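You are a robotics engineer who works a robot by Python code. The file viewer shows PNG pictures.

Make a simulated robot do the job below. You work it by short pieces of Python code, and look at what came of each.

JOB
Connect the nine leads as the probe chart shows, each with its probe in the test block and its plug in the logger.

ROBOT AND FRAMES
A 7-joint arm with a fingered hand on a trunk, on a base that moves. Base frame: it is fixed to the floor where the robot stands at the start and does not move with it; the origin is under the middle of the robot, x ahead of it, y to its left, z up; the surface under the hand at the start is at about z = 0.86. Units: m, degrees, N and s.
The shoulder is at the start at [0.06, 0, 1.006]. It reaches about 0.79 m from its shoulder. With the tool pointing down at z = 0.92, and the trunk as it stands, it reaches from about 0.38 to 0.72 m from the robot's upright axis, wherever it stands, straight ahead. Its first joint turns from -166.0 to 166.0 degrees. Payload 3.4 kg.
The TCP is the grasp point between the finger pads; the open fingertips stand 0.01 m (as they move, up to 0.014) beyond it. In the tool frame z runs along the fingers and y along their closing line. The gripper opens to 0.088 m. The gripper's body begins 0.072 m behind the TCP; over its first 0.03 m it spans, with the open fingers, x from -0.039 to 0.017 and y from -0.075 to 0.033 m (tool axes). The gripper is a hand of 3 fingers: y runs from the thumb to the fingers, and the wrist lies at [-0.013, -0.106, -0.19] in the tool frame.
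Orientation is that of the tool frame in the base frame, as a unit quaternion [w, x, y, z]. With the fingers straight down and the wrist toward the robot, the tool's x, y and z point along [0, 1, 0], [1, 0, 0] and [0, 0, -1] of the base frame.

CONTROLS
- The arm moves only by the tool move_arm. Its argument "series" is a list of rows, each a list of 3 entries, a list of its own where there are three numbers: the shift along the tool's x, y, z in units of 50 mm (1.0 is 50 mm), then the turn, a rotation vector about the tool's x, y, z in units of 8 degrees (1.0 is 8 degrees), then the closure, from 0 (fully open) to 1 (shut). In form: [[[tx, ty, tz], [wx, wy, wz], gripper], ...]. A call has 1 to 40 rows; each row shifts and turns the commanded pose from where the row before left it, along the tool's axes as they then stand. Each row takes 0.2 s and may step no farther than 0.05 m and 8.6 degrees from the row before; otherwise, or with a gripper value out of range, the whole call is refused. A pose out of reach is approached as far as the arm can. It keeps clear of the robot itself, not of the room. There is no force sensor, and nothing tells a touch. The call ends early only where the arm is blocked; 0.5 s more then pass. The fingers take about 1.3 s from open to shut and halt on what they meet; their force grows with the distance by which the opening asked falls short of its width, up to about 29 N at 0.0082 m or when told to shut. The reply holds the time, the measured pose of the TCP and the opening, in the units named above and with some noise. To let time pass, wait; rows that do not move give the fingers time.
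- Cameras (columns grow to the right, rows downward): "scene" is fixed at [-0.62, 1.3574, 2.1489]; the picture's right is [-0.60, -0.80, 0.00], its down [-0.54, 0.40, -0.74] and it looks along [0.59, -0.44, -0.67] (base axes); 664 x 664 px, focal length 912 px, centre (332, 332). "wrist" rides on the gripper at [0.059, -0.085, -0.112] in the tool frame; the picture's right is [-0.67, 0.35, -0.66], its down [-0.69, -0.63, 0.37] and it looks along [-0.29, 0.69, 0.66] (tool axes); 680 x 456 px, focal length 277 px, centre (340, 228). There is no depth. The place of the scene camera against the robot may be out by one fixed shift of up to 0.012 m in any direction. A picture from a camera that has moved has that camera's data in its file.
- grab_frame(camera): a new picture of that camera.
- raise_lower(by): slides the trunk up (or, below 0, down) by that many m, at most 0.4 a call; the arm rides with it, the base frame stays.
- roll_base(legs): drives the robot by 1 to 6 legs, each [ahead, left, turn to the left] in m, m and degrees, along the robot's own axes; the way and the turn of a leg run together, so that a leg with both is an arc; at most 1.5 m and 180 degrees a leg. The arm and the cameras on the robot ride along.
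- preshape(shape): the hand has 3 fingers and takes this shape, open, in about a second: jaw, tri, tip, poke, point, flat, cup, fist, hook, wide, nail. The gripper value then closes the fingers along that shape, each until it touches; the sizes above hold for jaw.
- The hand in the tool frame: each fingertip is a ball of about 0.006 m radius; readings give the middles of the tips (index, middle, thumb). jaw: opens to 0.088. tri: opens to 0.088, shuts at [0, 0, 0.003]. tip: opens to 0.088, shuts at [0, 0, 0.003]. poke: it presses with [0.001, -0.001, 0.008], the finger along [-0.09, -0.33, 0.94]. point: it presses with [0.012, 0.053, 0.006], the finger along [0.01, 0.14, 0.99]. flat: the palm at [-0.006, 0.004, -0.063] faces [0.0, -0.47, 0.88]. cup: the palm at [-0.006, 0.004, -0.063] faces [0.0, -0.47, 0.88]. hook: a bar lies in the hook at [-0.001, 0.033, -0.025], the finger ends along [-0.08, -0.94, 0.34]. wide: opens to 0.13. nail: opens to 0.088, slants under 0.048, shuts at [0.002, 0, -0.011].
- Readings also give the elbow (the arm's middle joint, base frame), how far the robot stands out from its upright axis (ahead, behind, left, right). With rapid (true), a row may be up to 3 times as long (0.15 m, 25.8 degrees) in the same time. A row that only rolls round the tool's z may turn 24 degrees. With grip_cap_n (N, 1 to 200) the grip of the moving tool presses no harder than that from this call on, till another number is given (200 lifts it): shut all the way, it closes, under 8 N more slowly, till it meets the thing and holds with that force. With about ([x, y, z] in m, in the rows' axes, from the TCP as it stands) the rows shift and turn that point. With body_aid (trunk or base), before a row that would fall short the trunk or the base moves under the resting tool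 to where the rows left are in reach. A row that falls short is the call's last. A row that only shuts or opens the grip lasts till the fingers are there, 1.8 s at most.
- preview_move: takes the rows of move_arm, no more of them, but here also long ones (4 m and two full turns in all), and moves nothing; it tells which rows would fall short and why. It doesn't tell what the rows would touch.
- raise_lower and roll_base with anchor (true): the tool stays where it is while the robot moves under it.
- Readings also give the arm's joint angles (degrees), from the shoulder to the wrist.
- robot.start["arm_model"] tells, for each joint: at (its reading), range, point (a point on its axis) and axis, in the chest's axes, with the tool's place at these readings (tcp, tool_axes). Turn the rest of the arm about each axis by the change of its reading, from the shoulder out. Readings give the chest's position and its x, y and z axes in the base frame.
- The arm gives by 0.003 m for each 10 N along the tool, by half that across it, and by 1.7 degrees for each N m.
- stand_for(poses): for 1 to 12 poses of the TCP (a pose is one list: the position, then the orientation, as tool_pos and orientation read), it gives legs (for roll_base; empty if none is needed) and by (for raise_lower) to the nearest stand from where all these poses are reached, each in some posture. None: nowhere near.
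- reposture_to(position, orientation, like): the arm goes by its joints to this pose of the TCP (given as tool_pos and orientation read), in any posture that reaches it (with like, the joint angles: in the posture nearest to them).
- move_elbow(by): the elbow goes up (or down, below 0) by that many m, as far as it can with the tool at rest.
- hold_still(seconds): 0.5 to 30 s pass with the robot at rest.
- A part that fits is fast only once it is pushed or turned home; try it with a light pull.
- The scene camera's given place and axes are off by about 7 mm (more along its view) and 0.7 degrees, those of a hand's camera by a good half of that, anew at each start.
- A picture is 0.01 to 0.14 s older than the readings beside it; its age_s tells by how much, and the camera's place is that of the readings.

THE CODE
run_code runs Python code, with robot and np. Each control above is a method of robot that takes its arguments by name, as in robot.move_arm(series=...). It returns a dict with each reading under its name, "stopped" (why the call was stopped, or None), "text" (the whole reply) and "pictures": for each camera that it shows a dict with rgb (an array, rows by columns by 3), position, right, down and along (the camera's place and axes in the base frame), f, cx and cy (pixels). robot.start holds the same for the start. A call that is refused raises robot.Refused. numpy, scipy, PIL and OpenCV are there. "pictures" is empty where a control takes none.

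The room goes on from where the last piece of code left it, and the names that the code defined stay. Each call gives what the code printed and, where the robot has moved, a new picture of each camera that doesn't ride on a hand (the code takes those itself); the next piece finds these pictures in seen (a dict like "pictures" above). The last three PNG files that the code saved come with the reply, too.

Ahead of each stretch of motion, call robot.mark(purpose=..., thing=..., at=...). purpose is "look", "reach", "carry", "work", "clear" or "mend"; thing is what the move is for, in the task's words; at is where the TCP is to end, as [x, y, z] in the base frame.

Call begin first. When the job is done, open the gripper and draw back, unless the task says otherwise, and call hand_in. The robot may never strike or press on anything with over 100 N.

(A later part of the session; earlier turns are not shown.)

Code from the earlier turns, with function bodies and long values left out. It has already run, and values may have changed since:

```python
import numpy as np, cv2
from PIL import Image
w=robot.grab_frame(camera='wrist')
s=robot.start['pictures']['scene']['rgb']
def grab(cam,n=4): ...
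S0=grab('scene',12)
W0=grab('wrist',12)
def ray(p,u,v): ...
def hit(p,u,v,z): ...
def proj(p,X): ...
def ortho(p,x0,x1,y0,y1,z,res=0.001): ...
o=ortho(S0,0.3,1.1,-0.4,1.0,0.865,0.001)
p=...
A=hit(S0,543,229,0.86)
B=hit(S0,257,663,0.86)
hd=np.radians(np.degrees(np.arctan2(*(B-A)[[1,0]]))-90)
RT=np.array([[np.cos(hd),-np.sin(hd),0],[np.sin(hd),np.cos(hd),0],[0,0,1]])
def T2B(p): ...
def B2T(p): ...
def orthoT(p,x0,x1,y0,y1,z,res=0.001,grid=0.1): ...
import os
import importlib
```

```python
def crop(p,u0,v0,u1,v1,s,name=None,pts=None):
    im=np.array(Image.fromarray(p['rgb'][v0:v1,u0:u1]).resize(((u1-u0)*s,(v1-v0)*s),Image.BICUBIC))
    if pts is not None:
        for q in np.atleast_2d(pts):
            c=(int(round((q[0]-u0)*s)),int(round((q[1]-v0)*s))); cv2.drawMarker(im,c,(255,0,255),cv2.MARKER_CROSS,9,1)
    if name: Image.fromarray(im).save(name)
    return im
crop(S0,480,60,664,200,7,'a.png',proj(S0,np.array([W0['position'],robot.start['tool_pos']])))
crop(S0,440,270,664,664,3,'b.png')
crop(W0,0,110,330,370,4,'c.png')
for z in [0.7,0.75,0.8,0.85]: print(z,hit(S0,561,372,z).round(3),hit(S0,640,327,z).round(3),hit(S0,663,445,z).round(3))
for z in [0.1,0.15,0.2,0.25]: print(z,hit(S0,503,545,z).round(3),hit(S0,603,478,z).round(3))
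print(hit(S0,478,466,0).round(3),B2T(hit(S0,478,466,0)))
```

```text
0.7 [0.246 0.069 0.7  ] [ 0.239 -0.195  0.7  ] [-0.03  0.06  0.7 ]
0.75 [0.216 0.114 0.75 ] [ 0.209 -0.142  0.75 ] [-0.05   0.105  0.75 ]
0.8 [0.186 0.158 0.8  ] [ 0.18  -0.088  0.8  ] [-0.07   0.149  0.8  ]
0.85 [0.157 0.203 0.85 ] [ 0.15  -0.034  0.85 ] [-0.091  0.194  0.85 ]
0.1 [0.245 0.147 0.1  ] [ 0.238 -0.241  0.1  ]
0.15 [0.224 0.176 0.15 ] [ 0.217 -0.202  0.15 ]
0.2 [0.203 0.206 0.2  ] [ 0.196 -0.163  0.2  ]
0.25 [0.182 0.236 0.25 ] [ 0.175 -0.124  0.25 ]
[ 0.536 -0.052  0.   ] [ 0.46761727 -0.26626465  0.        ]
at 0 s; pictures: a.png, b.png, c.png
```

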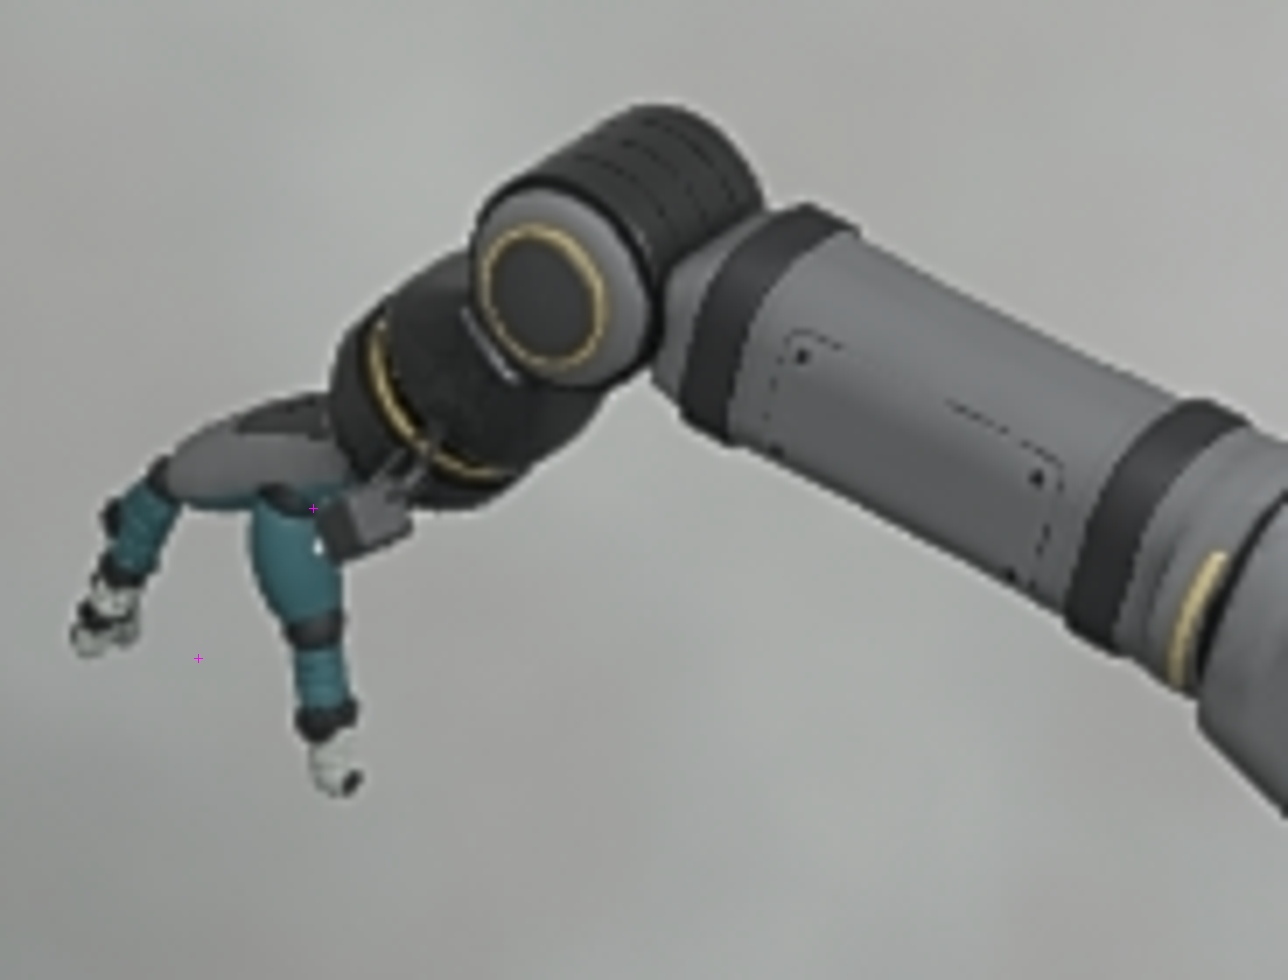

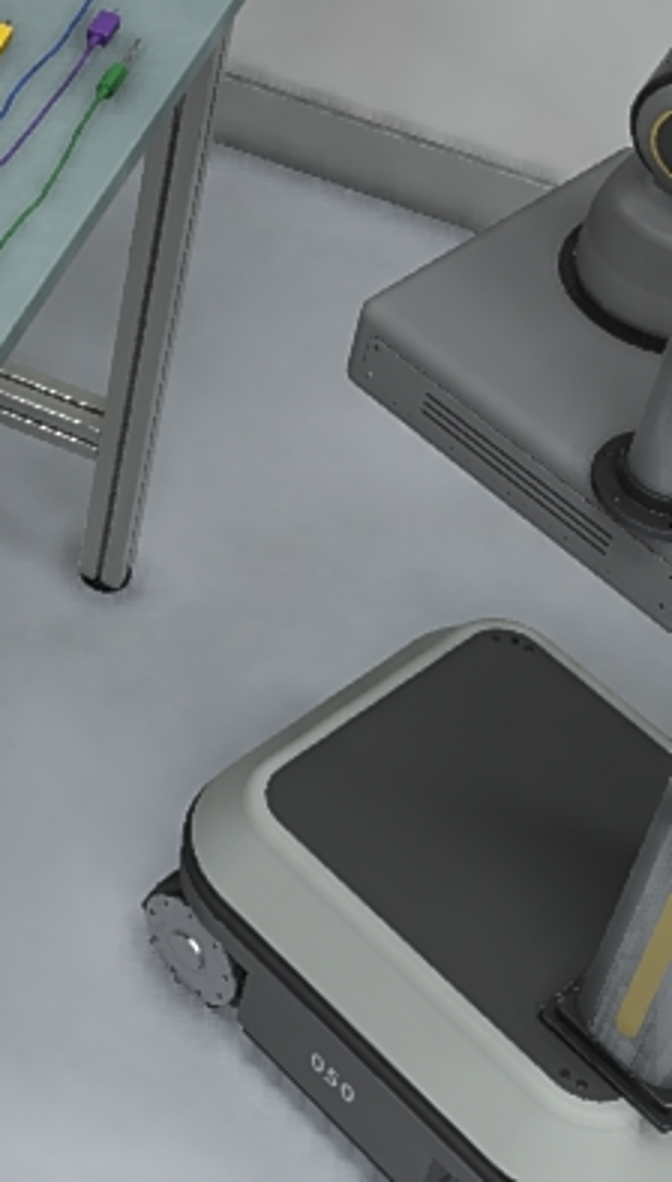

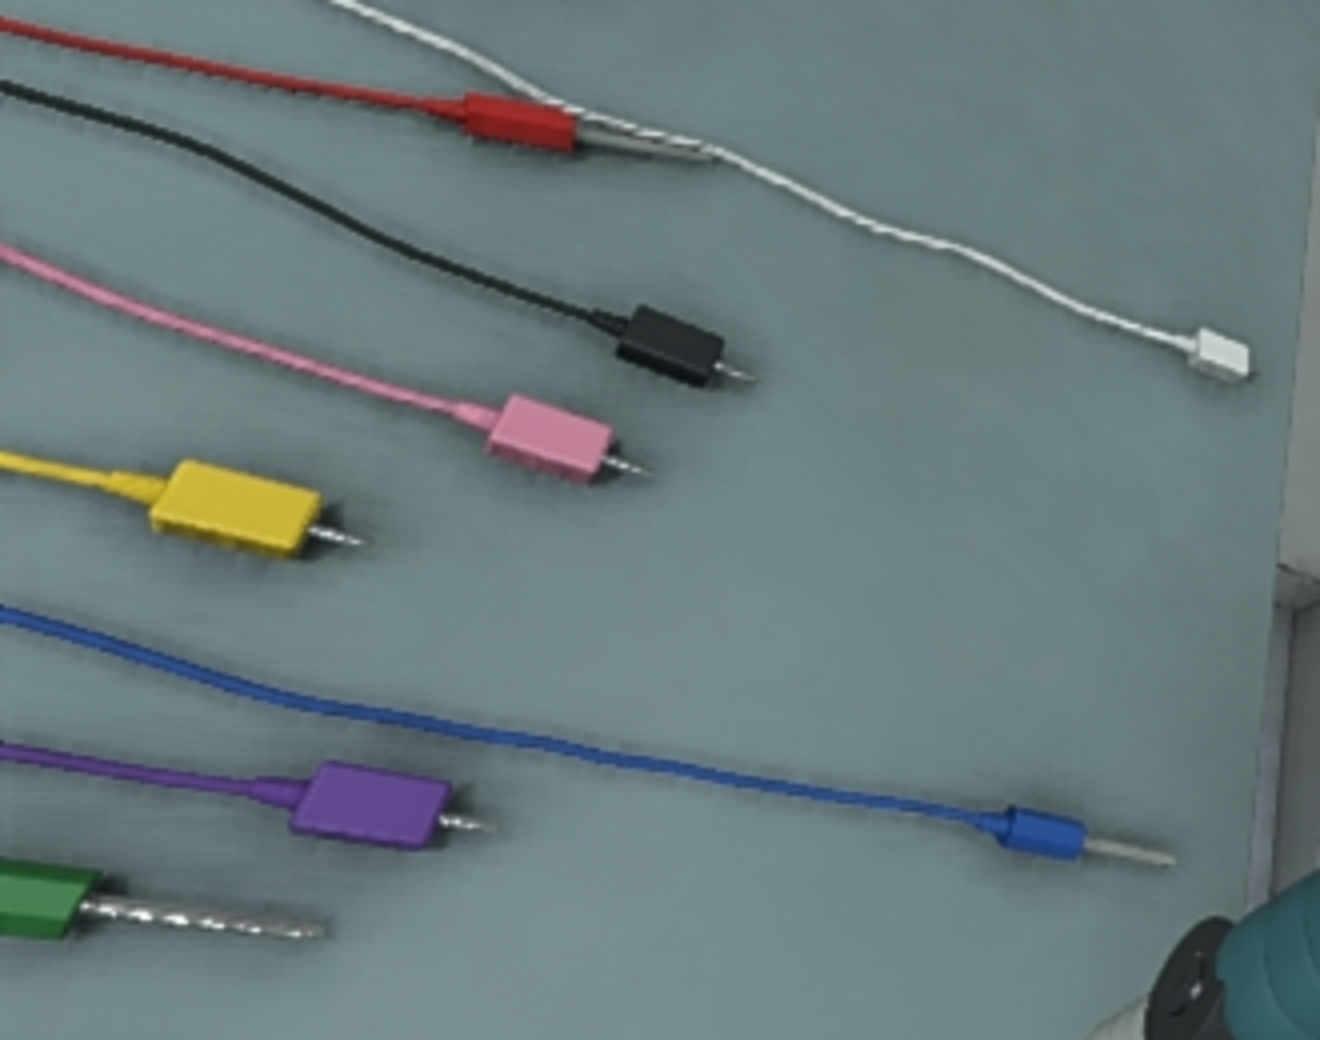

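```python
from scipy.spatial.transform import Rotation as Rot, Slerp
from scipy.optimize import least_squares
AM=robot.start['arm_model']
q0=np.radians(AM['at']); PT=np.array(AM['point']); AX=np.array(AM['axis']); AX/=np.linalg.norm(AX,axis=1)[:,None]
LIM=np.radians(np.array(AM['range'])); TCP0=np.array(AM['tcp']); R0=Rot.from_matrix(np.array(AM['tool_axes']).T).as_matrix()
def rodr(a,t):
    K=np.array([[0,-a[2],a[1]],[a[2],0,-a[0]],[-a[1],a[0],0]]); return np.eye(3)+np.sin(t)*K+(1-np.cos(t))*K@K
def fk(q,full=False):
    R=np.eye(3); t=np.zeros(3); ax=[];pt=[]
    for i in range(7):
        ax.append(R@AX[i]); pt.append(R@PT[i]+t)
        Ri=rodr(AX[i],q[i]-q0[i]); t=R@(PT[i]-Ri@PT[i])+t; R=R@Ri
    p=R@TCP0+t; Rt=R@R0
    return (p,Rt,np.array(ax),np.array(pt)) if full else (p,Rt)
def ik(p,R,q,it=80):
    q=q.copy(); mid=LIM.mean(1); rng=(LIM[:,1]-LIM[:,0])/2
    for k in range(it):
        pc,Rc,ax,pt=fk(q,True)
        e=np.r_[p-pc,0.2*Rot.from_matrix(R@Rc.T).as_rotvec()]
        J=np.vstack([np.cross(ax,pc-pt).T,0.2*ax.T])
        Ji=J.T@np.linalg.inv(J@J.T+1e-4*np.eye(6))
        x=(q-mid)/rng; g=-x**5/rng
        dq=Ji@e+(np.eye(7)-Ji@J)@g*(0.3 if k<it-10 else 0)
        dq*=min(1,0.3/np.abs(dq).max()); q=np.clip(q+dq,LIM[:,0],LIM[:,1])
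    pc,Rc=fk(q); return q,np.linalg.norm(p-pc)+0.2*np.linalg.norm(Rot.from_matrix(R@Rc.T).as_rotvec())
Z=np.array([0,0,1.])
def dirT(deg): return np.array([np.cos(np.radians(deg)),np.sin(np.radians(deg)),0])
def Rpick(adeg,cfg,th):
    a=dirT(adeg); t=np.radians(th); z=a*np.sin(t)-Z*np.cos(t); x=(a*np.cos(t)+Z*np.sin(t))*(1 if cfg=='D' else -1)
    return np.stack([x,np.cross(z,x),z],1)
def Rins(hdeg,cfg,th):
    h=dirT(hdeg); t=np.radians(th); z=h*np.cos(t)-Z*np.sin(t); x=(Z*np.cos(t)+h*np.sin(t))*(1 if cfg=='U' else -1)
    return np.stack([x,np.cross(z,x),z],1)
ends={'white probe':(0.675,0.43,90),'black probe':(0.657,0.647,90),'pink probe':(0.61,0.662,90),'yellow probe':(0.54,0.715,90),'purple probe':(0.496,0.662,90),
'red plug':(0.71,0.68,90),'orange plug':(0.586,0.836,90),'blue plug':(0.523,0.48,90),'green plug':(0.467,0.716,90),
'red probe':(0.705,-0.018,-68),'orange probe':(0.572,0.10,-90),'blue probe':(0.52,-0.245,-90),'green probe':(0.463,-0.012,-90),
'white plug':(0.755,-0.29,-85),'black plug':(0.647,-0.082,-90),'pink plug':(0.602,-0.064,-90),'yellow plug':(0.557,-0.011,-90),'purple plug':(0.493,-0.065,-90)}
def test(P,R,st,zc):
    q,e=ik(np.array(P)-[st[0],st[1],zc],R,q0,50); return q,e
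for st in [(0.19,0.42),(0.19,0.2)]:
  for zc in [1.10]:
    print('station',st,zc)
    for k,(n,u,a) in ends.items():
        q,e=test((n,u,0.868),Rpick(a,'D' if a>0 else 'U',28),st,zc); print(f'{k:14s}',np.degrees(q).round(0),round(e,3))
    for nm,P in [('A',(0.865,0.52,0.94)),('C',(0.865,0.425,0.94)),('I',(0.77,0.425,0.94)),('G',(0.77,0.52,0.94)),('1',(0.82,0.29,0.925)),('9',(0.82,0.035,0.925))]:
        print(nm,[(c,h) for c,hs in [('U',[-45,-25,0,45,70,90]),('D',[-90,-70,-45,0,25,45])] for h in hs if test(P,Rins(h,c,28),st,zc)[1]<0.002])
```

```text
station (0.19, 0.42) 1.1
white probe    [   2.   34.  -14.  122.  108.   39. -101.] 0.0
black probe    [  7.  38.  31. 123.  11. -21.   9.] 0.0
pink probe     [-19.  29.  10. 132.   2. -26.  33.] 0.0
yellow probe   [-31.  28.  15. 137.  27. -32.  22.] 0.0
purple probe   [ -9.  24.  34. 147.  24. -42.  20.] 0.062
red plug       [ -5.  43.  22. 108.  15. -13.   9.] 0.0
orange plug    [-91.  52. -43. 107. -32. -10. 115.] 0.0
blue plug      [ -85.  -48. -112.  147.    2.  -18.  -35.] 0.156
green plug     [ 60. -40. 125. 146.   2. -25.  90.] 0.0
red probe      [  45.   63.  -11.   63.   72.   37. -132.] 0.0
orange probe   [ 32.  31. -17. 125. -40. -26.  -8.] 0.0
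blue probe     [ 72.  96. -45.   2.  84.  51. -99.] 0.049
green probe    [ -63.  -51. -129.  113.  -25.    0.  -75.] 0.0
white plug     [ 49.  99. -31.   2.  64.  40. -86.] 0.234
black plug     [  49.   61.  -10.   66.   71.   24. -120.] 0.0
pink plug      [  43.   55.  -23.   82.   94.   30. -140.] 0.0
yellow plug    [  19.   57.  -52.  103.  119.   48. -150.] 0.0
purple plug    [ -72.  -57. -133.   97.  -15.    7.  -83.] 0.0
A [('U', 45), ('U', 70), ('U', 90), ('D', -90), ('D', -70), ('D', -45), ('D', 0)]
C [('U', 45), ('U', 70), ('U', 90), ('D', -90), ('D', -70), ('D', -45)]
I [('U', 45), ('U', 70), ('U', 90), ('D', -90), ('D', -70), ('D', -45), ('D', 0)]
G [('U', 45), ('U', 70), ('U', 90), ('D', -90), ('D', -70), ('D', -45), ('D', 0)]
1 [('U', 0), ('U', 45), ('U', 70), ('U', 90), ('D', -90), ('D', -70), ('D', -45)]
9 [('U', -25), ('U', 0), ('D', -90), ('D', -70), ('D', -45)]
station (0.19, 0.2) 1.1
white probe    [  8.  40.  32. 119.  15. -19.   4.] 0.0
black probe    [-67.  54. -24.  86. -26.   0.  95.] 0.0
pink probe     [-79.  54. -32.  92. -37.  -0. 115.] 0.0
yellow probe   [-70.  51.  -5.  88. -82.  21. 152.] 0.0
purple probe   [ -36.   49.   38.  108. -114.   46.  164.] 0.0
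red plug       [-53.  64. -11.  63. -22.  12.  82.] 0.0
orange plug    [-63.  87.  16.  19. -56.  42. 100.] 0.017
blue plug      [-13.  29.  33. 142.  31. -38.  13.] 0.0
green plug     [ -54.   51.   27.   95. -101.   43.  160.] 0.0
red probe      [  66.   46.   42.  111.   25.  -11. -103.] 0.0
orange probe   [  27.   19.   21.  147. -142.   38.  120.] 0.023
blue probe     [ -78.  -51. -136.  104.   -1.    0.  -90.] 0.0
green probe    [ 44.   8.  -7. 147. -25. -36. -34.] 0.178
white plug     [ 45.  89. -19.  14.  45.  38. -78.] 0.004
black plug     [ 37.  34.   2. 117.  -6. -16. -39.] 0.0
pink plug      [ 16.  30. -22. 128. -24. -25. -14.] 0.0
yellow plug    [ 18.  22. -16. 144.  -8. -30. -31.] 0.0
purple plug    [  3.  30. -49. 146. -40. -44.  -4.] 0.0
A [('U', 45), ('U', 70), ('U', 90), ('D', -45), ('D', 0), ('D', 25)]
C [('U', 45), ('U', 70), ('U', 90), ('D', -70), ('D', -45), ('D', 0), ('D', 25)]
I [('U', 45), ('U', 70), ('U', 90), ('D', -90), ('D', -70), ('D', -45), ('D', 0)]
G [('U', 45), ('U', 70), ('U', 90), ('D', -70), ('D', -45), ('D', 0), ('D', 25)]
1 [('U', 45), ('U', 70), ('U', 90), ('D', -90), ('D', -70), ('D', -45), ('D', 0)]
9 [('U', 0), ('U', 45), ('U', 70), ('D', -90), ('D', -70), ('D', -45)]
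at 0 s; pictures: none, as the robot has not moved
```

```python
WR=np.array([-0.013,-0.106,-0.19])
def ikm(p,R):
    w=p+R@WR-np.array([0.06,0,0]); az=np.arctan2(w[1],w[0]); best=None
    for s5,s6,s7 in [(0,40,0),(0,-30,0),(90,50,-90),(-90,50,90),(90,-50,-90),(-90,-50,90),(80,40,-150),(-80,40,150)]:
        qs=np.radians([-np.degrees(az),40,0,100,s5,s6,s7])
        q,e=ik(p,R,qs,30)
        m=np.degrees(np.minimum(q-LIM[:,0],LIM[:,1]-q)).min()
        sc=(e<0.002)*1000+m-e*1000
        if best is None or sc>best[0]: best=(sc,q,e,m)
        if e<0.002 and m>25: break
    return best[1:]
for st in [(0.14,0.42),(0.14,0.15)]:
    zc=1.08
    print('station',st,zc)
    for k,(n,u,a) in ends.items():
        q,e,m=ikm(np.array([n-st[0],u-st[1],0.868-zc]),Rpick(a,'D' if a>0 else 'U',28)); print(f'{k:14s}',np.degrees(q).round(0),round(e,3))
    for nm,P in ([('A',(0.865,0.52,0.94)),('C',(0.865,0.425,0.94)),('G',(0.77,0.52,0.94))] if st[1]>0.3 else [])+[('1',(0.82,0.29,0.925)),('9',(0.82,0.035,0.925))]:
        for c,hs in [('U',[-25,0,45,90]),('D',[-90,-60,0,25])]:
            for h in hs:
                q,e,m=ikm(np.array(P)-[st[0],st[1],zc],Rins(h,c,28)); print(nm,c,h,np.degrees(q).round(0),round(e,3))
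```

```text
station (0.14, 0.42) 1.08
white probe    [ 56.  50.  49. 111.  27.   6. -44.] 0.0
black probe    [  9.  40.  33. 112.  21. -12.  -4.] 0.0
pink probe     [ -9.  31.  17. 122.   2. -17.  27.] 0.0
yellow probe   [-59.  28. -20. 130.   0. -20.  54.] 0.0
purple probe   [ -9.  21.  27. 145.  17. -30.  22.] 0.0
red plug       [-7. 46. 19. 95. 22. -4.  2.] 0.0
orange plug    [-67.  45. -22.  99.  25.  -4.  40.] 0.0
blue plug      [ 10.  16.  -1. 147. -56. -35.  59.] 0.018
green plug     [-35.  21.  15. 141.  34. -30.  20.] 0.0
red probe      [ 64.  76.  44.  45. -15.  32. -85.] 0.0
orange probe   [ 47.  31.   5. 117. -25. -13. -26.] 0.0
blue probe     [  63.   80.  -18.   29.   61.   40. -107.] 0.062
green probe    [106.  47.  47. 109. -28.   1. -61.] 0.0
white plug     [ 56.  94.  23.   2.  -2.  36. -76.] 0.223
black plug     [ 65.  70.  30.  51. -17.  21. -60.] 0.0
pink plug      [ 74.  60.  33.  72. -19.  13. -59.] 0.0
yellow plug    [ 80.  48.  33.  96. -24.   1. -51.] 0.0
purple plug    [ 98.  55.  45.  91. -23.   9. -68.] 0.0
A U -25 [-25.  80.   2.  29. 109. -80.   0.] 0.047
A U 0 [-17.  66.  11.  56.  87. -61.   7.] 0.0
A U 45 [ 27.  66.  51.  83.  23. -31.   8.] 0.0
A U 90 [ 18.  81.  34.  33.  41.  45. -23.] 0.0
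A D -90 [-24.  78.   1.  29. -74.  65.  29.] 0.048
A D -60 [-43.  69. -43.  61. -49.  20.  30.] 0.0
A D 0 [  21.   61.   33.   71. -104.  -23.  -14.] 0.0
A D 25 [  3.  77. -11.  32. -96. -70.   5.] 0.0
C U -25 [-17.  85.   2.  21. 108. -78.  -6.] 0.008
C U 0 [-32.  63. -31.  70. 112. -34.  12.] 0.0
C U 45 [ 45.  75.  63.  83.  20. -24.  -8.] 0.0
C U 90 [ 28.  95.  83.  21. -16.  56. -12.] 0.013
C D -90 [-29.  92. -80.  24.  14.  55.  10.] 0.011
C D -60 [-43.  72. -58.  72. -48.   2.  38.] 0.0
C D 0 [  6.  58.  -9.  67. -82. -50. -10.] 0.0
C D 25 [  15.   80.   -4.   26. -106.  -76.    6.] 0.014
G U -25 [-27.  66.   7.  57. 106. -86.  16.] 0.0
G U 0 [-56.  56. -38.  91. 117. -39.  21.] 0.0
G U 45 [ 42.  61.  59. 111.  17. -45.  12.] 0.0
G U 90 [ 42.  65.  48.  83.  52.  28. -48.] 0.0
G D -90 [-48.  69. -38.  57. -40.  57.  35.] 0.0
G D -60 [-70.  67. -62.  94. -61.   8.  58.] 0.0
G D 0 [ 10.  39.  11. 103. -65. -39. -39.] 0.0
G D 25 [  2.  49.  -7.  83. -92. -67. -20.] 0.0
1 U -25 [  2.  63.  10.  67.  88. -66.  16.] 0.0
1 U 0 [  3.  50.   0.  90.  60. -41.  36.] 0.0
1 U 45 [ 68.  84.  72.  86.  29. -12. -35.] 0.0
1 U 90 [ 30.  82.  -1.  28.  73.  71. -33.] 0.03
1 D -90 [-27.  69. -43.  66. -48.  29.  36.] 0.0
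1 D -60 [-40.  76. -67.  90. -21. -23.  13.] 0.0
1 D 0 [ 22.  61.  -9.  66. -90. -64. -12.] 0.0
1 D 25 [  30.   80.    0.   28. -113.  -85.   -1.] 0.027
9 U -25 [ 15.  76. -19.  43. 111. -33.  -2.] 0.0
9 U 0 [ 47.  70.  28.  59.  38. -22.  14.] 0.0
9 U 45 [ 43.  82.  -2.  29.  81.  43. -26.] 0.043
9 U 90 [ 55.  94.  76.  13. -10.  64. -25.] 0.18
9 D -90 [ 12.  78. -34.  38. -44.  15.  13.] 0.0
9 D -60 [ 34.  66.   2.  54. -59. -15. -21.] 0.0
9 D 0 [  46.   88.    2.   12. -114.  -73.    8.] 0.098
9 D 25 [ 48.  93.  -9.   6. -99. -94.  11.] 0.195
station (0.14, 0.15) 1.08
white probe    [-11.  42.  17. 102.  22.  -8.   7.] 0.0
black probe    [-63.  67. -28.  58.  19.  16.  54.] 0.0
pink probe     [-73.  64. -33.  67.  20.  14.  59.] 0.0
yellow probe   [-86.  69. -42.  63.  19.  20.  73.] 0.0
purple probe   [-97.  58. -44.  89.  25.   9.  67.] 0.0
red plug       [-53.  85. -30.  21.  17.  32.  60.] 0.021
orange plug    [-68.  92. -36.   9.   8.  41.  87.] 0.085
blue plug      [-71.  30. -25. 127.   9. -18.  54.] 0.0
green plug     [-100.   67.  -48.   75.   21.   19.   79.] 0.0
red probe      [ 28.  38.  10. 105. -24.  -8. -29.] 0.0
orange probe   [-72.  45. -67. 139. -24. -11.  40.] 0.0
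blue probe     [ 85.  40.  33. 111. -28.  -5. -46.] 0.0
green probe    [ 35.   2.   7. 147.   6. -28. -44.] 0.173
white plug     [ 43.  87.  25.  14. -13.  36. -59.] 0.004
black plug     [  1.  36. -26. 113. -22. -11.  -3.] 0.0
pink plug      [  7.  28. -18. 125.  -0. -16. -29.] 0.0
yellow plug    [ 25.  19.   7. 139.  27. -25. -59.] 0.0
purple plug    [ 50.  15.  13. 147.  -2. -26. -45.] 0.0
1 U -25 [-31.  82.   3.  28. 110. -87.   3.] 0.028
1 U 0 [-23.  63.  10.  67.  88. -65.  16.] 0.0
1 U 45 [ 25.  63.  49.  95.  21. -41.  15.] 0.0
1 U 90 [ 28.  73.  44.  64.  47.  29. -38.] 0.0
1 D -90 [ -33.   83.  -13.   23.  122.  -71. -152.] 0.026
1 D -60 [-55.  69. -48.  71. -51.  20.  40.] 0.0
1 D 0 [  4.  50.  12.  87. -67. -33. -35.] 0.0
1 D 25 [ -3.  62.  -9.  64. -90. -64. -11.] 0.0
9 U -25 [ -0.  63.  10.  66.  89. -67.  16.] 0.0
9 U 0 [ -1.  50.  -3.  90.  63. -41.  36.] 0.0
9 U 45 [ 67.  84.  72.  88.  25. -14. -32.] 0.0
9 U 90 [ 29.  85.  -2.  23.  73.  72. -31.] 0.021
9 D -90 [-29.  69. -43.  65. -48.  31.  36.] 0.0
9 D -60 [-42.  77. -69.  91. -21. -22.  16.] 0.0
9 D 0 [ 20.  59.  -9.  69. -88. -62. -14.] 0.0
9 D 25 [  28.   80.    0.   28. -112.  -85.   -1.] 0.019
at 0 s; pictures: none, as the robot has not moved
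```

```python
LOG=[]; PICS={'S0':S0,'W0':W0}
def q2R(q): return Rot.from_quat([q[1],q[2],q[3],q[0]]).as_matrix()
def R2q(R):
    q=Rot.from_matrix(R).as_quat(); return [q[3],q[0],q[1],q[2]]
def camR(p): return Rot.from_matrix(np.stack([p['right'],p['down'],p['along']],1)).as_matrix()
def rec(r):
    global last
    last=r
    w=robot.grab_frame(camera='wrist')['pictures']['wrist']
    LOG.append(dict(t=r['time'],p=np.array(r['tool_pos']),R=q2R(r['orientation']),cp=w['position'].copy(),cR=camR(w),q=r['joint angles'],gap=r['finger_gap'],tips=r['fingertips']))
    return r
def brief(r):
    b=r['robot x, y, heading']
    print('t',r['time'],'stopped',r['stopped'],'tcpT',B2T(r['tool_pos']).round(4),'gap',r['finger_gap'],'q',r['joint angles'],'baseT',B2T([b[0],b[1],0])[:2].round(3),round(b[2]-np.degrees(hd),1),'chest z',r['chest position'][2])
rec(robot.start)
robot.mark(purpose='reach',thing='white lead probe',at=T2B([0.68,0.47,1.13]).tolist())
r=rec(robot.roll_base(legs=[[0.0,0.22,float(np.degrees(hd))]])); print(r['text']); brief(r)
W1=grab('wrist',6); PICS['W1']=W1
Image.fromarray(W1['rgb']).resize((1360,912),Image.BICUBIC).save('w.png')
```

```text
time: 2.0
tool_pos: [0.3923, 0.4778, 1.1313]
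orientation: [0.001, 0.542, 0.841, 0.0]
finger_gap: 0.0876
shape: jaw
fingertips: [[0.0048, 0.0488, 0.0023], [-0.0094, 0.05, 0.0031], [-0.0001, -0.0489, 0.0012]]
joint angles: [-17.7, 0.4, -11.0, 85.6, -4.8, 57.2, 8.0]
elbow: [0.0368, 0.2617, 1.2644]
trunk travel left (down, up): [-0.479, 0.111]
robot x, y, heading: [-0.0488, 0.2174, 24.2]
stands out: [0.571, 0.278, 0.279, 0.27]
chest position: [-0.0475, 0.2191, 1.0056]
chest axes: [[0.9104, 0.4137, 0.0004], [-0.4137, 0.9104, -0.0008], [-0.0007, 0.0006, 1.0]]
t 2.0 stopped None tcpT [0.5535 0.2754 1.1313] gap 0.0876 q [-17.7, 0.4, -11.0, 85.6, -4.8, 57.2, 8.0] baseT [0.044 0.218] 0.0 chest z 1.0056
at 2 s; pictures: scene, w.png
```

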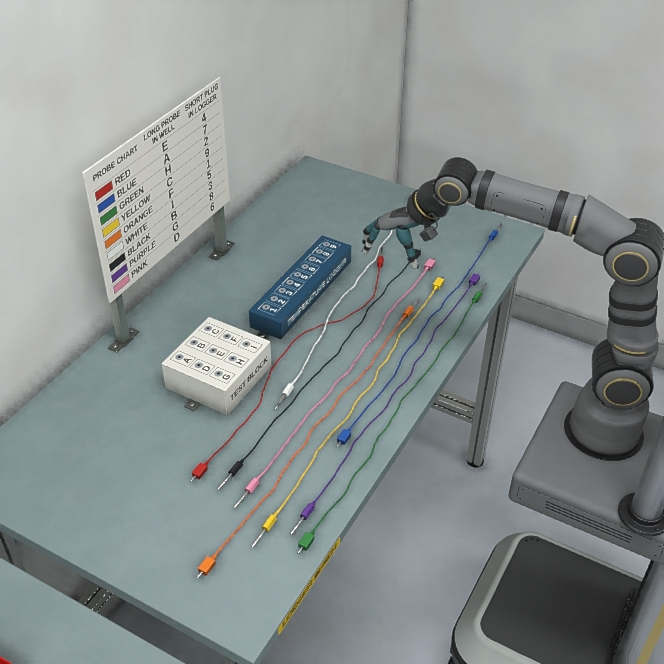

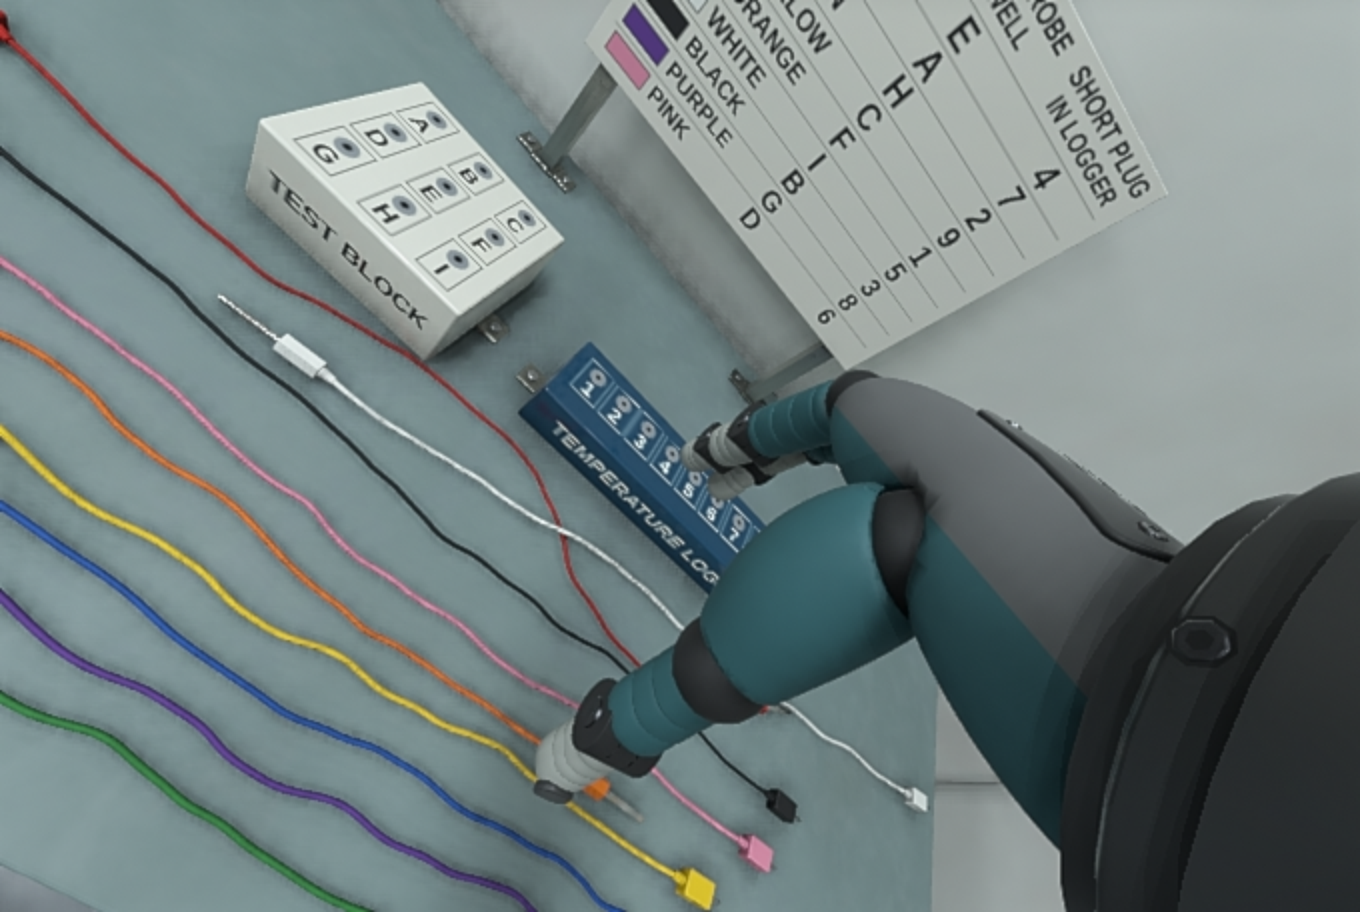

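```python
def base2rob(P,b):
    t=np.radians(b[2]); c,s=np.cos(t),np.sin(t); d=np.array(P[:2])-b[:2]; return np.array([c*d[0]+s*d[1],-s*d[0]+c*d[1]])
for z in [0.75,0.8,0.83,0.86]: print(z,hit(S0,561,372,z).round(3),base2rob(hit(S0,512,477,z),np.array([-0.0475,0.2191,24.3])).round(3))
for L in LOG:
    print(L['R'].T@(L['cp']-L['p']), Rot.from_matrix(L['R'].T@L['cR']).as_rotvec(degrees=True))
r=rec(robot.roll_base(legs=[[0.12,0.182,0]])); brief(r); print(r['stands out'])
W2=grab('wrist',6); PICS['W2']=W2
Image.fromarray(W2['rgb']).resize((1360,912),Image.BICUBIC).save('w.png')
L=LOG[-1];print(L['R'].T@(L['cp']-L['p']), Rot.from_matrix(L['R'].T@L['cR']).as_rotvec(degrees=True))
```

```text
0.75 [0.216 0.114 0.75 ] [0.187 0.121]
0.8 [0.186 0.158 0.8  ] [0.178 0.162]
0.83 [0.168 0.185 0.83 ] [0.173 0.187]
0.86 [0.151 0.211 0.86 ] [0.168 0.212]
[ 0.06034285 -0.08534285 -0.11120628] [-41.63586048  46.8196304  130.86352694]
[ 0.059895   -0.08561663 -0.11189357] [-41.51923958  46.83558603 130.76531129]
t 3.9 stopped None tcpT [0.6731 0.4576 1.1318] gap 0.0876 q [-17.7, 0.4, -11.0, 85.6, -4.7, 57.2, 8.0] baseT [0.166 0.401] 0.3 chest z 1.0049
[0.571, 0.263, 0.27, 0.267]
[ 0.05927151 -0.08329067 -0.1100902 ] [-41.54829803  46.83932493 130.77471669]
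at 4 s; pictures: scene, w.png
```

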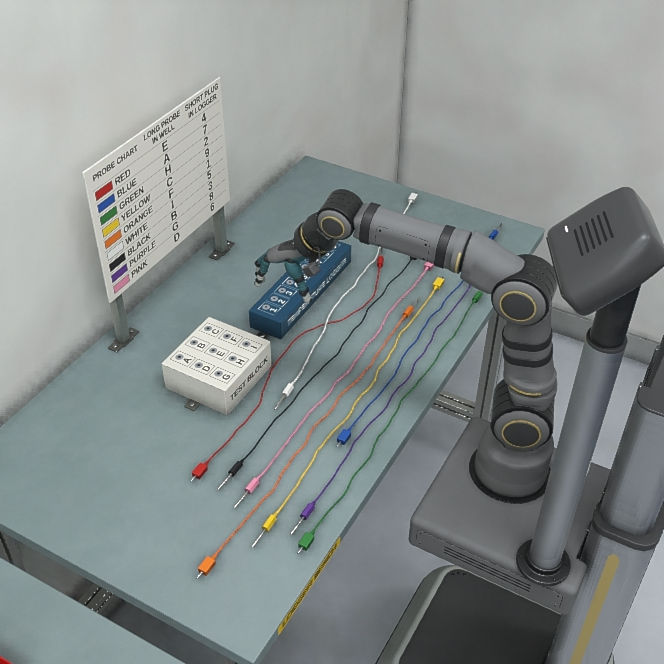

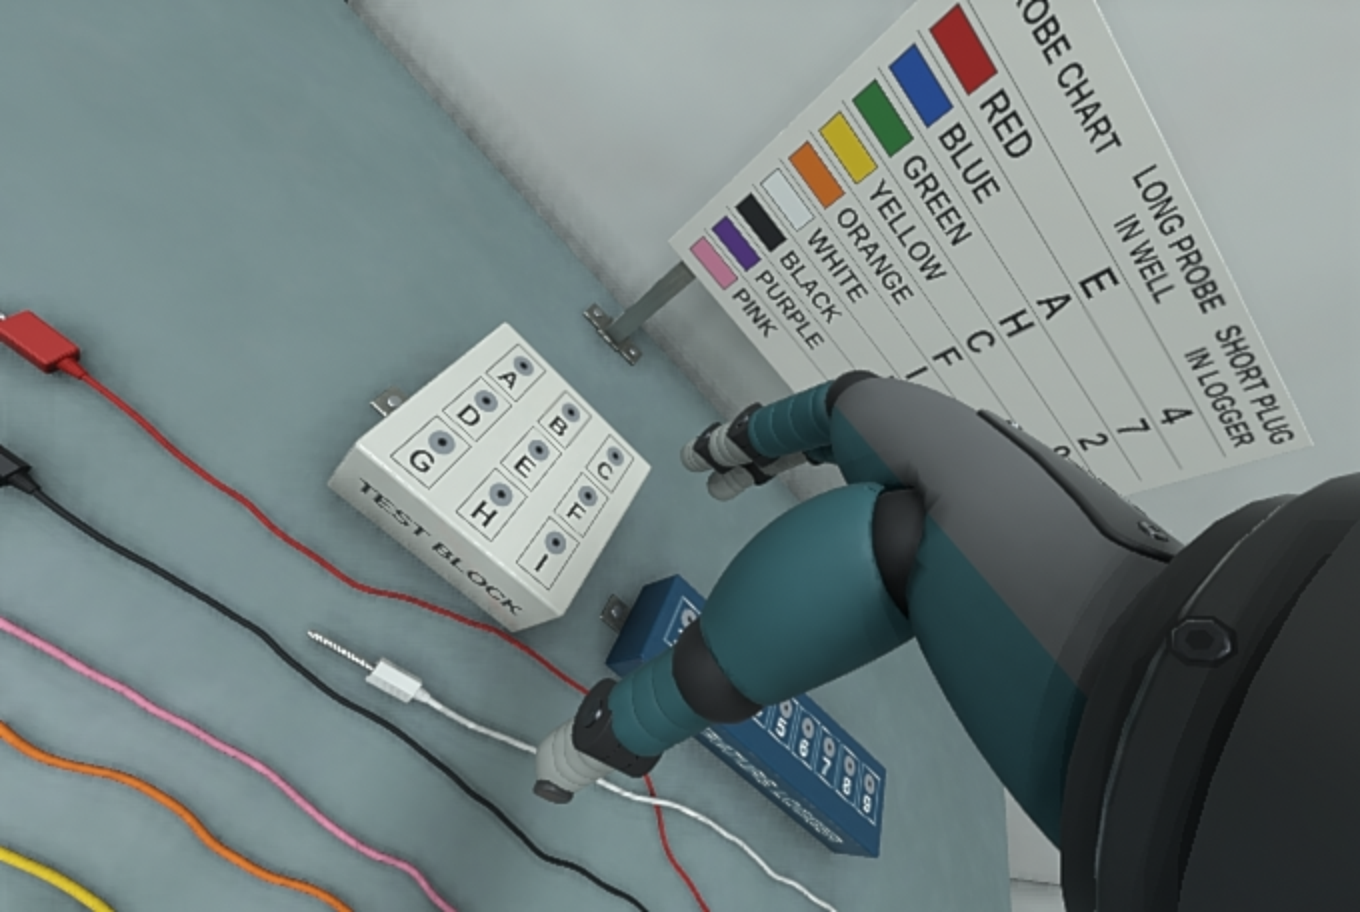

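```python
for L in LOG: print(L['cp'],L['p'])
WELLS='ABCDEFGHI'; SOCKS='123456789'
# parameter vector
PAR=dict(wr=np.zeros(3),wt=np.zeros(3),sr=np.zeros(3),st=np.zeros(3),blk=np.array([0.82,0.47,0.92,0,0.047,0.047]),log=np.array([0.82,0.16,0.905,0,0.032]))
def holeT(name,P=None):
    P=P or PAR
    if name in WELLS:
        i=WELLS.index(name); n,u,z,yw,pn,pu=P['blk']; d=np.array([(1-i//3)*pn,(1-i%3)*pu])
    else:
        i=SOCKS.index(name); n,u,z,yw,pu=P['log']; d=np.array([0,(4-i)*pu])
    c,s=np.cos(yw),np.sin(yw); return np.array([n+c*d[0]-s*d[1],u+s*d[0]+c*d[1],z])
def camT(p,P=None):
    """corrected camera, in table frame"""
    P=P or PAR
    if 'Rc0' not in p: p['Rc0']=camR(p)
    k='s' if p['f']>500 else 'w'
    R=RT.T@p['Rc0']; pos=B2T(p['position'])+R@P[k+'t']; R=R@Rot.from_rotvec(P[k+'r']).as_matrix()
    if 'dT' in p: pos=pos+p['dT']
    return dict(position=pos,right=R[:,0],down=R[:,1],along=R[:,2],f=p['f'],cx=p['cx'],cy=p['cy'],rgb=p['rgb'],f32=p.get('f32'))
OBS={}
def addobs(pic,d,s,off=(0,0)):
    for k,v in d.items(): OBS[(pic,k)]=np.array(v)/s+off
addobs('W1',{'A':(435,120),'B':(483,171),'C':(527,218),'D':(394,132),'E':(446,187),'F':(494,238),'G':(346,147),'H':(404,205),'I':(457,260),'1':(597,378),'2':(623,404),'3':(648,430),'4':(672,455),'7':(739,522)},2)
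addobs('W2',{'A':(523,366),'B':(570,412),'C':(616,456),'D':(486,401),'E':(538,450),'F':(588,496),'G':(441,442),'H':(501,494),'I':(556,542),'6':(808,728),'7':(829,746),'8':(849,765),'9':(868,783)},2)
addobs('W0',{'8':(187,45),'9':(247,82)},2)
addobs('S0',dict(zip(WELLS+SOCKS,[(176,821),(263,734),(347,650),(292,871),(379,781),(462,696),(410,920),(496,831),(578,744),(695,523),(744,471),(792,421),(839,373),(885,325),(930,279),(973,233),(1016,188),(1058,145)])),6,(150,220))
KEYS=['wr','wt','sr','st','blk','log']
def pack(P): return np.concatenate([P[k] for k in KEYS])
def unpack(x):
    P={};i=0
    for k in KEYS: n=len(PAR[k]); P[k]=x[i:i+n]; i+=n
    return P
EXTRA=[]
def bundle(verbose=True):
    global PAR
    def res(x):
        P=unpack(x); C={k:camT(PICS[k],P) for k in set(a for a,b in OBS)}; H={h:holeT(h,P) for h in WELLS+SOCKS}
        r=[(proj(C[a],H[b])-v)/0.2 for (a,b),v in OBS.items()]
        r+=[P['wr']/np.radians(0.4),P['wt']/0.003,P['sr']/np.radians(0.7),P['st']/0.012]
        for f in EXTRA: r.append(f(P))
        return np.concatenate(r)
    s=least_squares(res,pack(PAR),loss='soft_l1',x_scale=0.001); PAR=unpack(s.x)
    sd=unpack(np.sqrt(np.diag(np.linalg.inv(s.jac.T@s.jac))))
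    if verbose:
        for k in KEYS: print(k,PAR[k].round(4),'+-',sd[k].round(4))
        rr=res(s.x)[:2*len(OBS)].reshape(-1,2)*0.2
        for pic in sorted(set(a for a,b in OBS)):
            m=np.array([a==pic for a,b in OBS]); print(pic,m.sum(),'mean',rr[m].mean(0).round(2),'rms',np.sqrt((rr[m]**2).mean()).round(2),end=' | ')
        print()
bundle()
def patch(c,ctr,half,res,ang=0):
    g=np.arange(-half,half+res/2,res); X,Y=np.meshgrid(-g,-g,indexing='ij'); ca,sa=np.cos(np.radians(ang)),np.sin(np.radians(ang))
    Pp=np.stack([ctr[0]+ca*X-sa*Y,ctr[1]+sa*X+ca*Y,np.full_like(X,ctr[2])],-1); uv=proj(c,Pp).astype(np.float32)
    src=c['f32'] if c.get('f32') is not None else c['rgb'].astype(np.float32)
    return cv2.remap(src,uv[...,0]-0.5,uv[...,1]-0.5,cv2.INTER_CUBIC)
def u8(a): return np.clip(a,0,255).astype(np.uint8)
rows=[np.hstack([patch(camT(PICS[k]),holeT(h),0.015,0.0002) for h in hs]) for k,hs in [('W1',WELLS),('W2',WELLS),('S0',WELLS),('W1',SOCKS),('W2',SOCKS),('W0',SOCKS),('S0',SOCKS)]]
Image.fromarray(u8(np.vstack(rows))).save('a.png')
```

```text
[0.422  0.1142 1.2428] [0.5075 0.0537 1.1318]
[0.2894 0.4971 1.243 ] [0.3923 0.4778 1.1313]
[0.3264 0.7128 1.2417] [0.4269 0.693  1.1318]
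wr [-0.001   0.005   0.0014] +- [0.0027 0.0024 0.0007]
wt [ 0.0006 -0.0018  0.0018] +- [0.0028 0.0022 0.0031]
sr [ 0.0041  0.0035 -0.0089] +- [0.0034 0.0044 0.0033]
st [-0.0105  0.0051 -0.0078] +- [0.0085 0.0069 0.0067]
blk [ 0.8307  0.4746  0.9234 -0.0016  0.0461  0.0483] +- [0.002  0.0023 0.0037 0.0021 0.0002 0.0001]
log [ 8.249e-01  1.633e-01  9.026e-01 -6.000e-04  3.210e-02] +- [0.0021 0.0023 0.0037 0.0023 0.0001]
S0 18 mean [ 0. -0.] rms 0.09 | W0 2 mean [0.01 0.01] rms 0.09 | W1 14 mean [-0.06 -0.02] rms 0.23 | W2 13 mean [ 0.04 -0.01] rms 0.22 |
at 4 s; pictures: a.png
```

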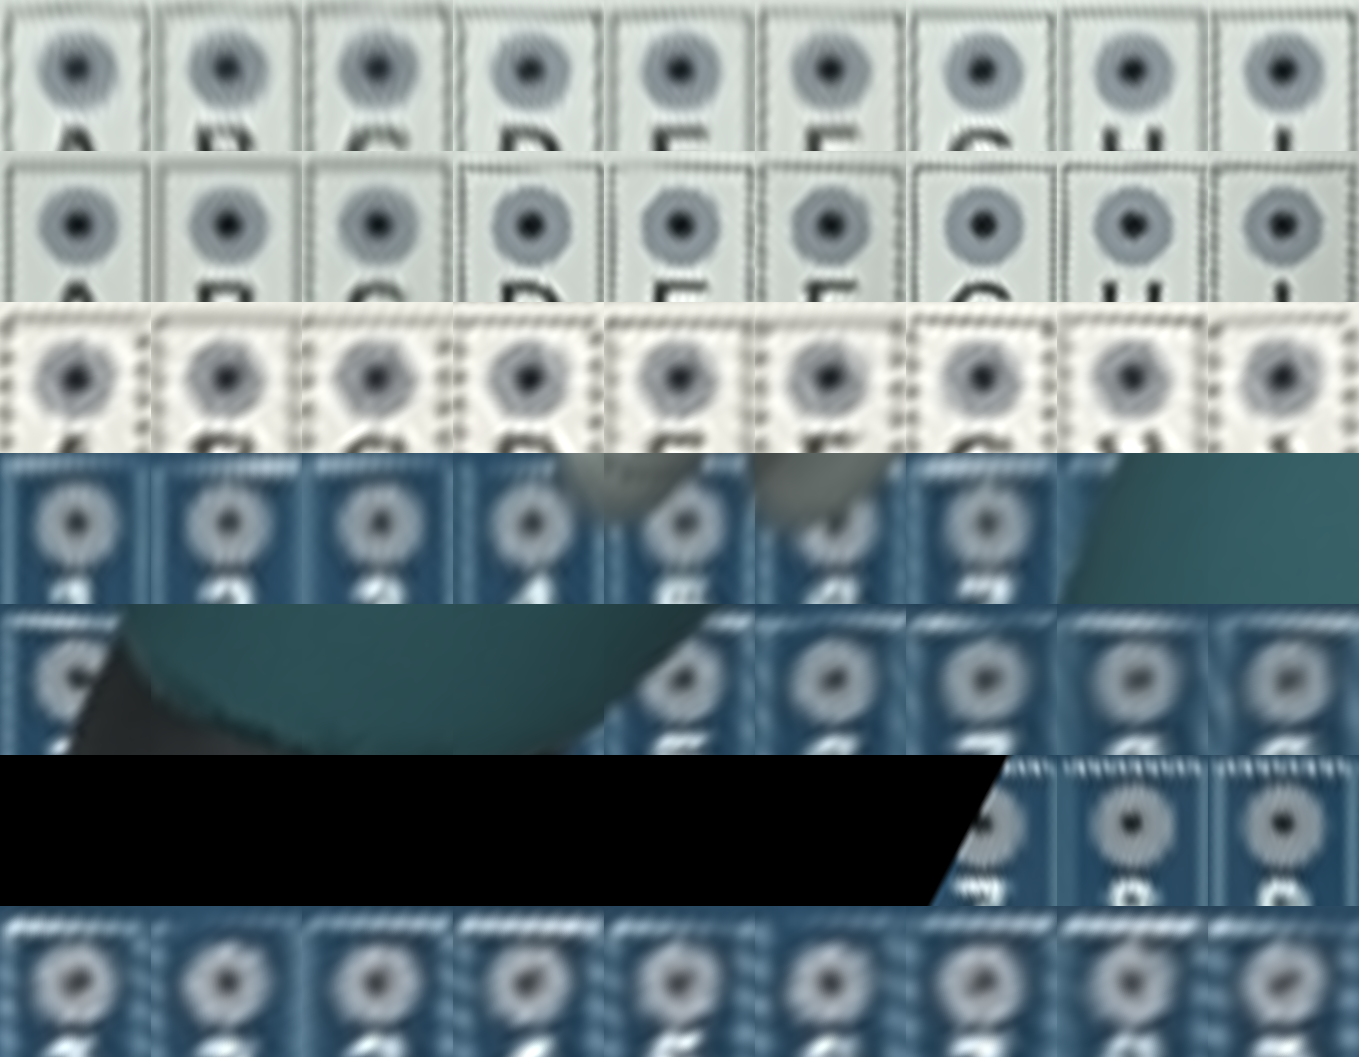

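```python
from scipy.special import erf
def ringfit(c,name,ctr=None,show=False):
    """centre of a ring in the plane of its top; returns pixel, offset and misfit"""
    ctr=holeT(name) if ctr is None else ctr
    res=0.0002; half=0.012
    uv=proj(c,ctr); H,W=c['rgb'].shape[:2]
    if not(8<uv[0]<W-8 and 8<uv[1]<H-8) or (ctr-c['position'])@c['along']<0.03: return None
    J=np.stack([(proj(c,ctr+[1e-3,0,0])-uv),(proj(c,ctr+[0,1e-3,0])-uv)],1)/1e-3
    rad=int(np.ceil(np.abs(J).sum(1).max()*0.0125))+1
    us,vs=np.meshgrid(np.arange(int(uv[0])-rad,int(uv[0])+rad+1),np.arange(int(uv[1])-rad,int(uv[1])+rad+1))
    ok=(us>=0)&(us<W)&(vs>=0)&(vs<H); us=us[ok]; vs=vs[ok]
    d=c['along']+np.outer(us+0.5-c['cx'],c['right'])/c['f']+np.outer(vs+0.5-c['cy'],c['down'])/c['f']
    Pp=(c['position']+d*((ctr[2]-c['position'][2])/d[:,2])[:,None]-ctr)[:,:2]
    src=c['f32'] if c.get('f32') is not None else c['rgb'].astype(np.float32)
    I=src[vs,us][:,0].astype(float); Ji=np.linalg.inv(J); off=np.zeros(2)
    def model(o,Q):
        D=Q-o; r=np.linalg.norm(D,axis=1)+1e-9; s=np.linalg.norm((D/r[:,None])@Ji,axis=1)*0.75*1.414
        a=0.5*(1-erf((r-0.008)/s)); b=0.5*(1-erf((r-0.0026)/s)); return np.stack([np.ones_like(a),a,b],1)
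    for it in range(3):
        m=np.linalg.norm(Pp-off,axis=1)<0.0098
        if m.sum()<25: return None
        def f(o):
            A=model(o*1e-3,Pp[m]); w=np.linalg.lstsq(A,I[m],rcond=None)[0]; return A@w-I[m]
        s=least_squares(f,off*1e3,loss='soft_l1',f_scale=8); off=s.x*1e-3
        if np.linalg.norm(off)>0.006: return None
    r2=1-np.var(s.fun)/np.var(I[m])
    return proj(c,ctr+[off[0],off[1],0]),off,r2
def observe(k,thr=0.88,names=WELLS+SOCKS,verbose=True):
    c=camT(PICS[k]); out=[]
    for h in names:
        OBS.pop((k,h),None)
        f=ringfit(c,h)
        if f is not None and f[2]>thr: OBS[(k,h)]=f[0]; out.append(f'{h}{(f[1]*1e3).round(1)} {f[2]:.2f}')
    if verbose: print(k,'; '.join(out))
for k in ['S0','W0','W1','W2']: observe(k)
def bundle(verbose=True,sig=0.12):
    """per-picture pose noise is solved along with the mounts and the fixtures"""
    global PAR
    pics=sorted(set(a for a,b in OBS if a[0]=='W')); n0=len(pack(PAR))
    grp={k:([b for a,b in OBS if a==k],np.array([v for (a,b),v in OBS.items() if a==k])) for k in set(a for a,b in OBS)}
    def res(x):
        P=unpack(x[:n0]); H={h:holeT(h,P) for h in WELLS+SOCKS}; r=[]
        for k in ['S0']+pics:
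            if k!='S0': PICS[k]['dT']=x[n0+3*pics.index(k):][:3]
            c=camT(PICS[k],P); r.append(((proj(c,np.array([H[h] for h in grp[k][0]]))-grp[k][1])/sig).ravel())
        r+=[x[n0:]/0.0007,P['wr']/np.radians(0.4),P['wt']/0.003,P['sr']/np.radians(0.7),P['st']/0.012]
        for f in EXTRA: r.append(f(P))
        return np.concatenate(r)
    x0=np.r_[pack(PAR),np.concatenate([PICS[k].get('dT',np.zeros(3)) for k in pics])]
    s=least_squares(res,x0,loss='soft_l1',x_scale=0.001,max_nfev=25); rr=res(s.x); PAR=unpack(s.x[:n0])
    sd=unpack(np.sqrt(np.diag(np.linalg.inv(s.jac.T@s.jac)))[:n0])
    if verbose:
        for k in KEYS: print(k,PAR[k].round(4).tolist(),'+-',sd[k].round(4).tolist())
        i=0
        for k in ['S0']+pics:
            n=2*len(grp[k][0]); e=rr[i:i+n]*sig; i+=n
            if k=='S0' or k in pics[-6:]: print(k,n//2,'rms',np.sqrt((e**2).mean()).round(2),(PICS[k].get('dT',np.zeros(3))*1e3).round(1),end=' | ')
        print()
bundle()
np.set_printoptions(suppress=True,linewidth=170)
def marks(im,half,res,step=0.01):
    im=u8(im).copy(); n=im.shape[0]; c=n//2
    for k in range(-int(half/step),int(half/step)+1):
        for j in range(-int(half/step),int(half/step)+1):
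            cv2.circle(im,(int(round(c+k*step/res)),int(round(c+j*step/res))),2 if k==j==0 else 1,(255,0,255),-1)
    return im
Image.fromarray(np.hstack([marks(patch(camT(PICS[k]),[0.68,0.45,0.868],0.055,0.0002),0.055,0.0002) for k in ['W1','W2','S0']])).save('a.png')
```

```text
S0 A[-0.4 -0. ] 0.92; B[-0.3  0.2] 0.96; C[-0.4  0.4] 0.94; D[-0.4 -0.1] 0.92; E[-0.4  0.2] 0.95; F[-0.4  0.5] 0.92; G[-0.4 -0.1] 0.95; H[-0.3  0.1] 0.96; I[-0.2  0.4] 0.92; 1[-0.4  0. ] 0.93; 2[-0.5  0. ] 0.91; 3[-0.5 -0. ] 0.92; 4[-0.4 -0. ] 0.88; 5[-0.3  0. ] 0.93; 6[-0.5  0.1] 0.91; 7[-0.8  0.1] 0.91; 9[-0.3 -0. ] 0.90
W0 8[ 1.  -0.2] 0.91; 9[ 1.  -0.1] 0.92
W1 A[ 1.  -0.5] 0.97; B[ 1.2 -0.3] 0.96; C[ 1.2 -0.2] 0.97; D[ 0.8 -0.4] 0.97; E[ 0.9 -0.3] 0.97; F[ 0.9 -0.1] 0.96; G[ 0.7 -0.3] 0.97; H[ 0.6 -0.3] 0.97; I[ 0.7 -0.2] 0.96; 1[ 0.8 -0.3] 0.94; 2[ 0.9 -0.4] 0.90; 3[ 0.8 -0.6] 0.93; 4[ 0.8 -0.8] 0.91; 7[ 0.6 -1.2] 0.92
W2 A[ 0.1 -0.6] 0.97; B[ 0.2 -0.4] 0.98; C[ 0.1 -0.3] 0.97; D[ 0.1 -0.6] 0.96; E[ 0.  -0.3] 0.95; F[ 0.1 -0.2] 0.95; G[ 0.1 -0.5] 0.96; H[ 0.1 -0.2] 0.96; I[ 0.  -0.1] 0.95; 6[-0.3 -0.7] 0.94; 7[-0.3 -0.7] 0.93; 8[-0.3 -0.9] 0.94; 9[-0.4 -1.2] 0.94
wr [-0.0001, 0.0017, 0.0001] +- [0.0025, 0.0024, 0.0019]
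wt [0.0009, 0.0004, 0.0007] +- [0.003, 0.0027, 0.0029]
sr [0.0037, 0.0014, -0.0086] +- [0.0021, 0.0031, 0.0027]
st [-0.0043, 0.0046, -0.0056] +- [0.0057, 0.005, 0.0059]
blk [0.8276, 0.4739, 0.9238, -0.0004, 0.0461, 0.048] +- [0.0035, 0.0033, 0.0033, 0.0028, 0.0002, 0.0001]
log [0.8217, 0.1637, 0.9035, 0.0002, 0.032] +- [0.0035, 0.0034, 0.0033, 0.0028, 0.0001]
S0 17 rms 0.03 [0. 0. 0.] | W0 2 rms 0.05 [-0.1 -0.1  0.1] | W1 14 rms 0.03 [ 0.5  0.2 -0.5] | W2 13 rms 0.03 [-0.3 -0.1  0.4] |
at 4 s; pictures: a.png
```

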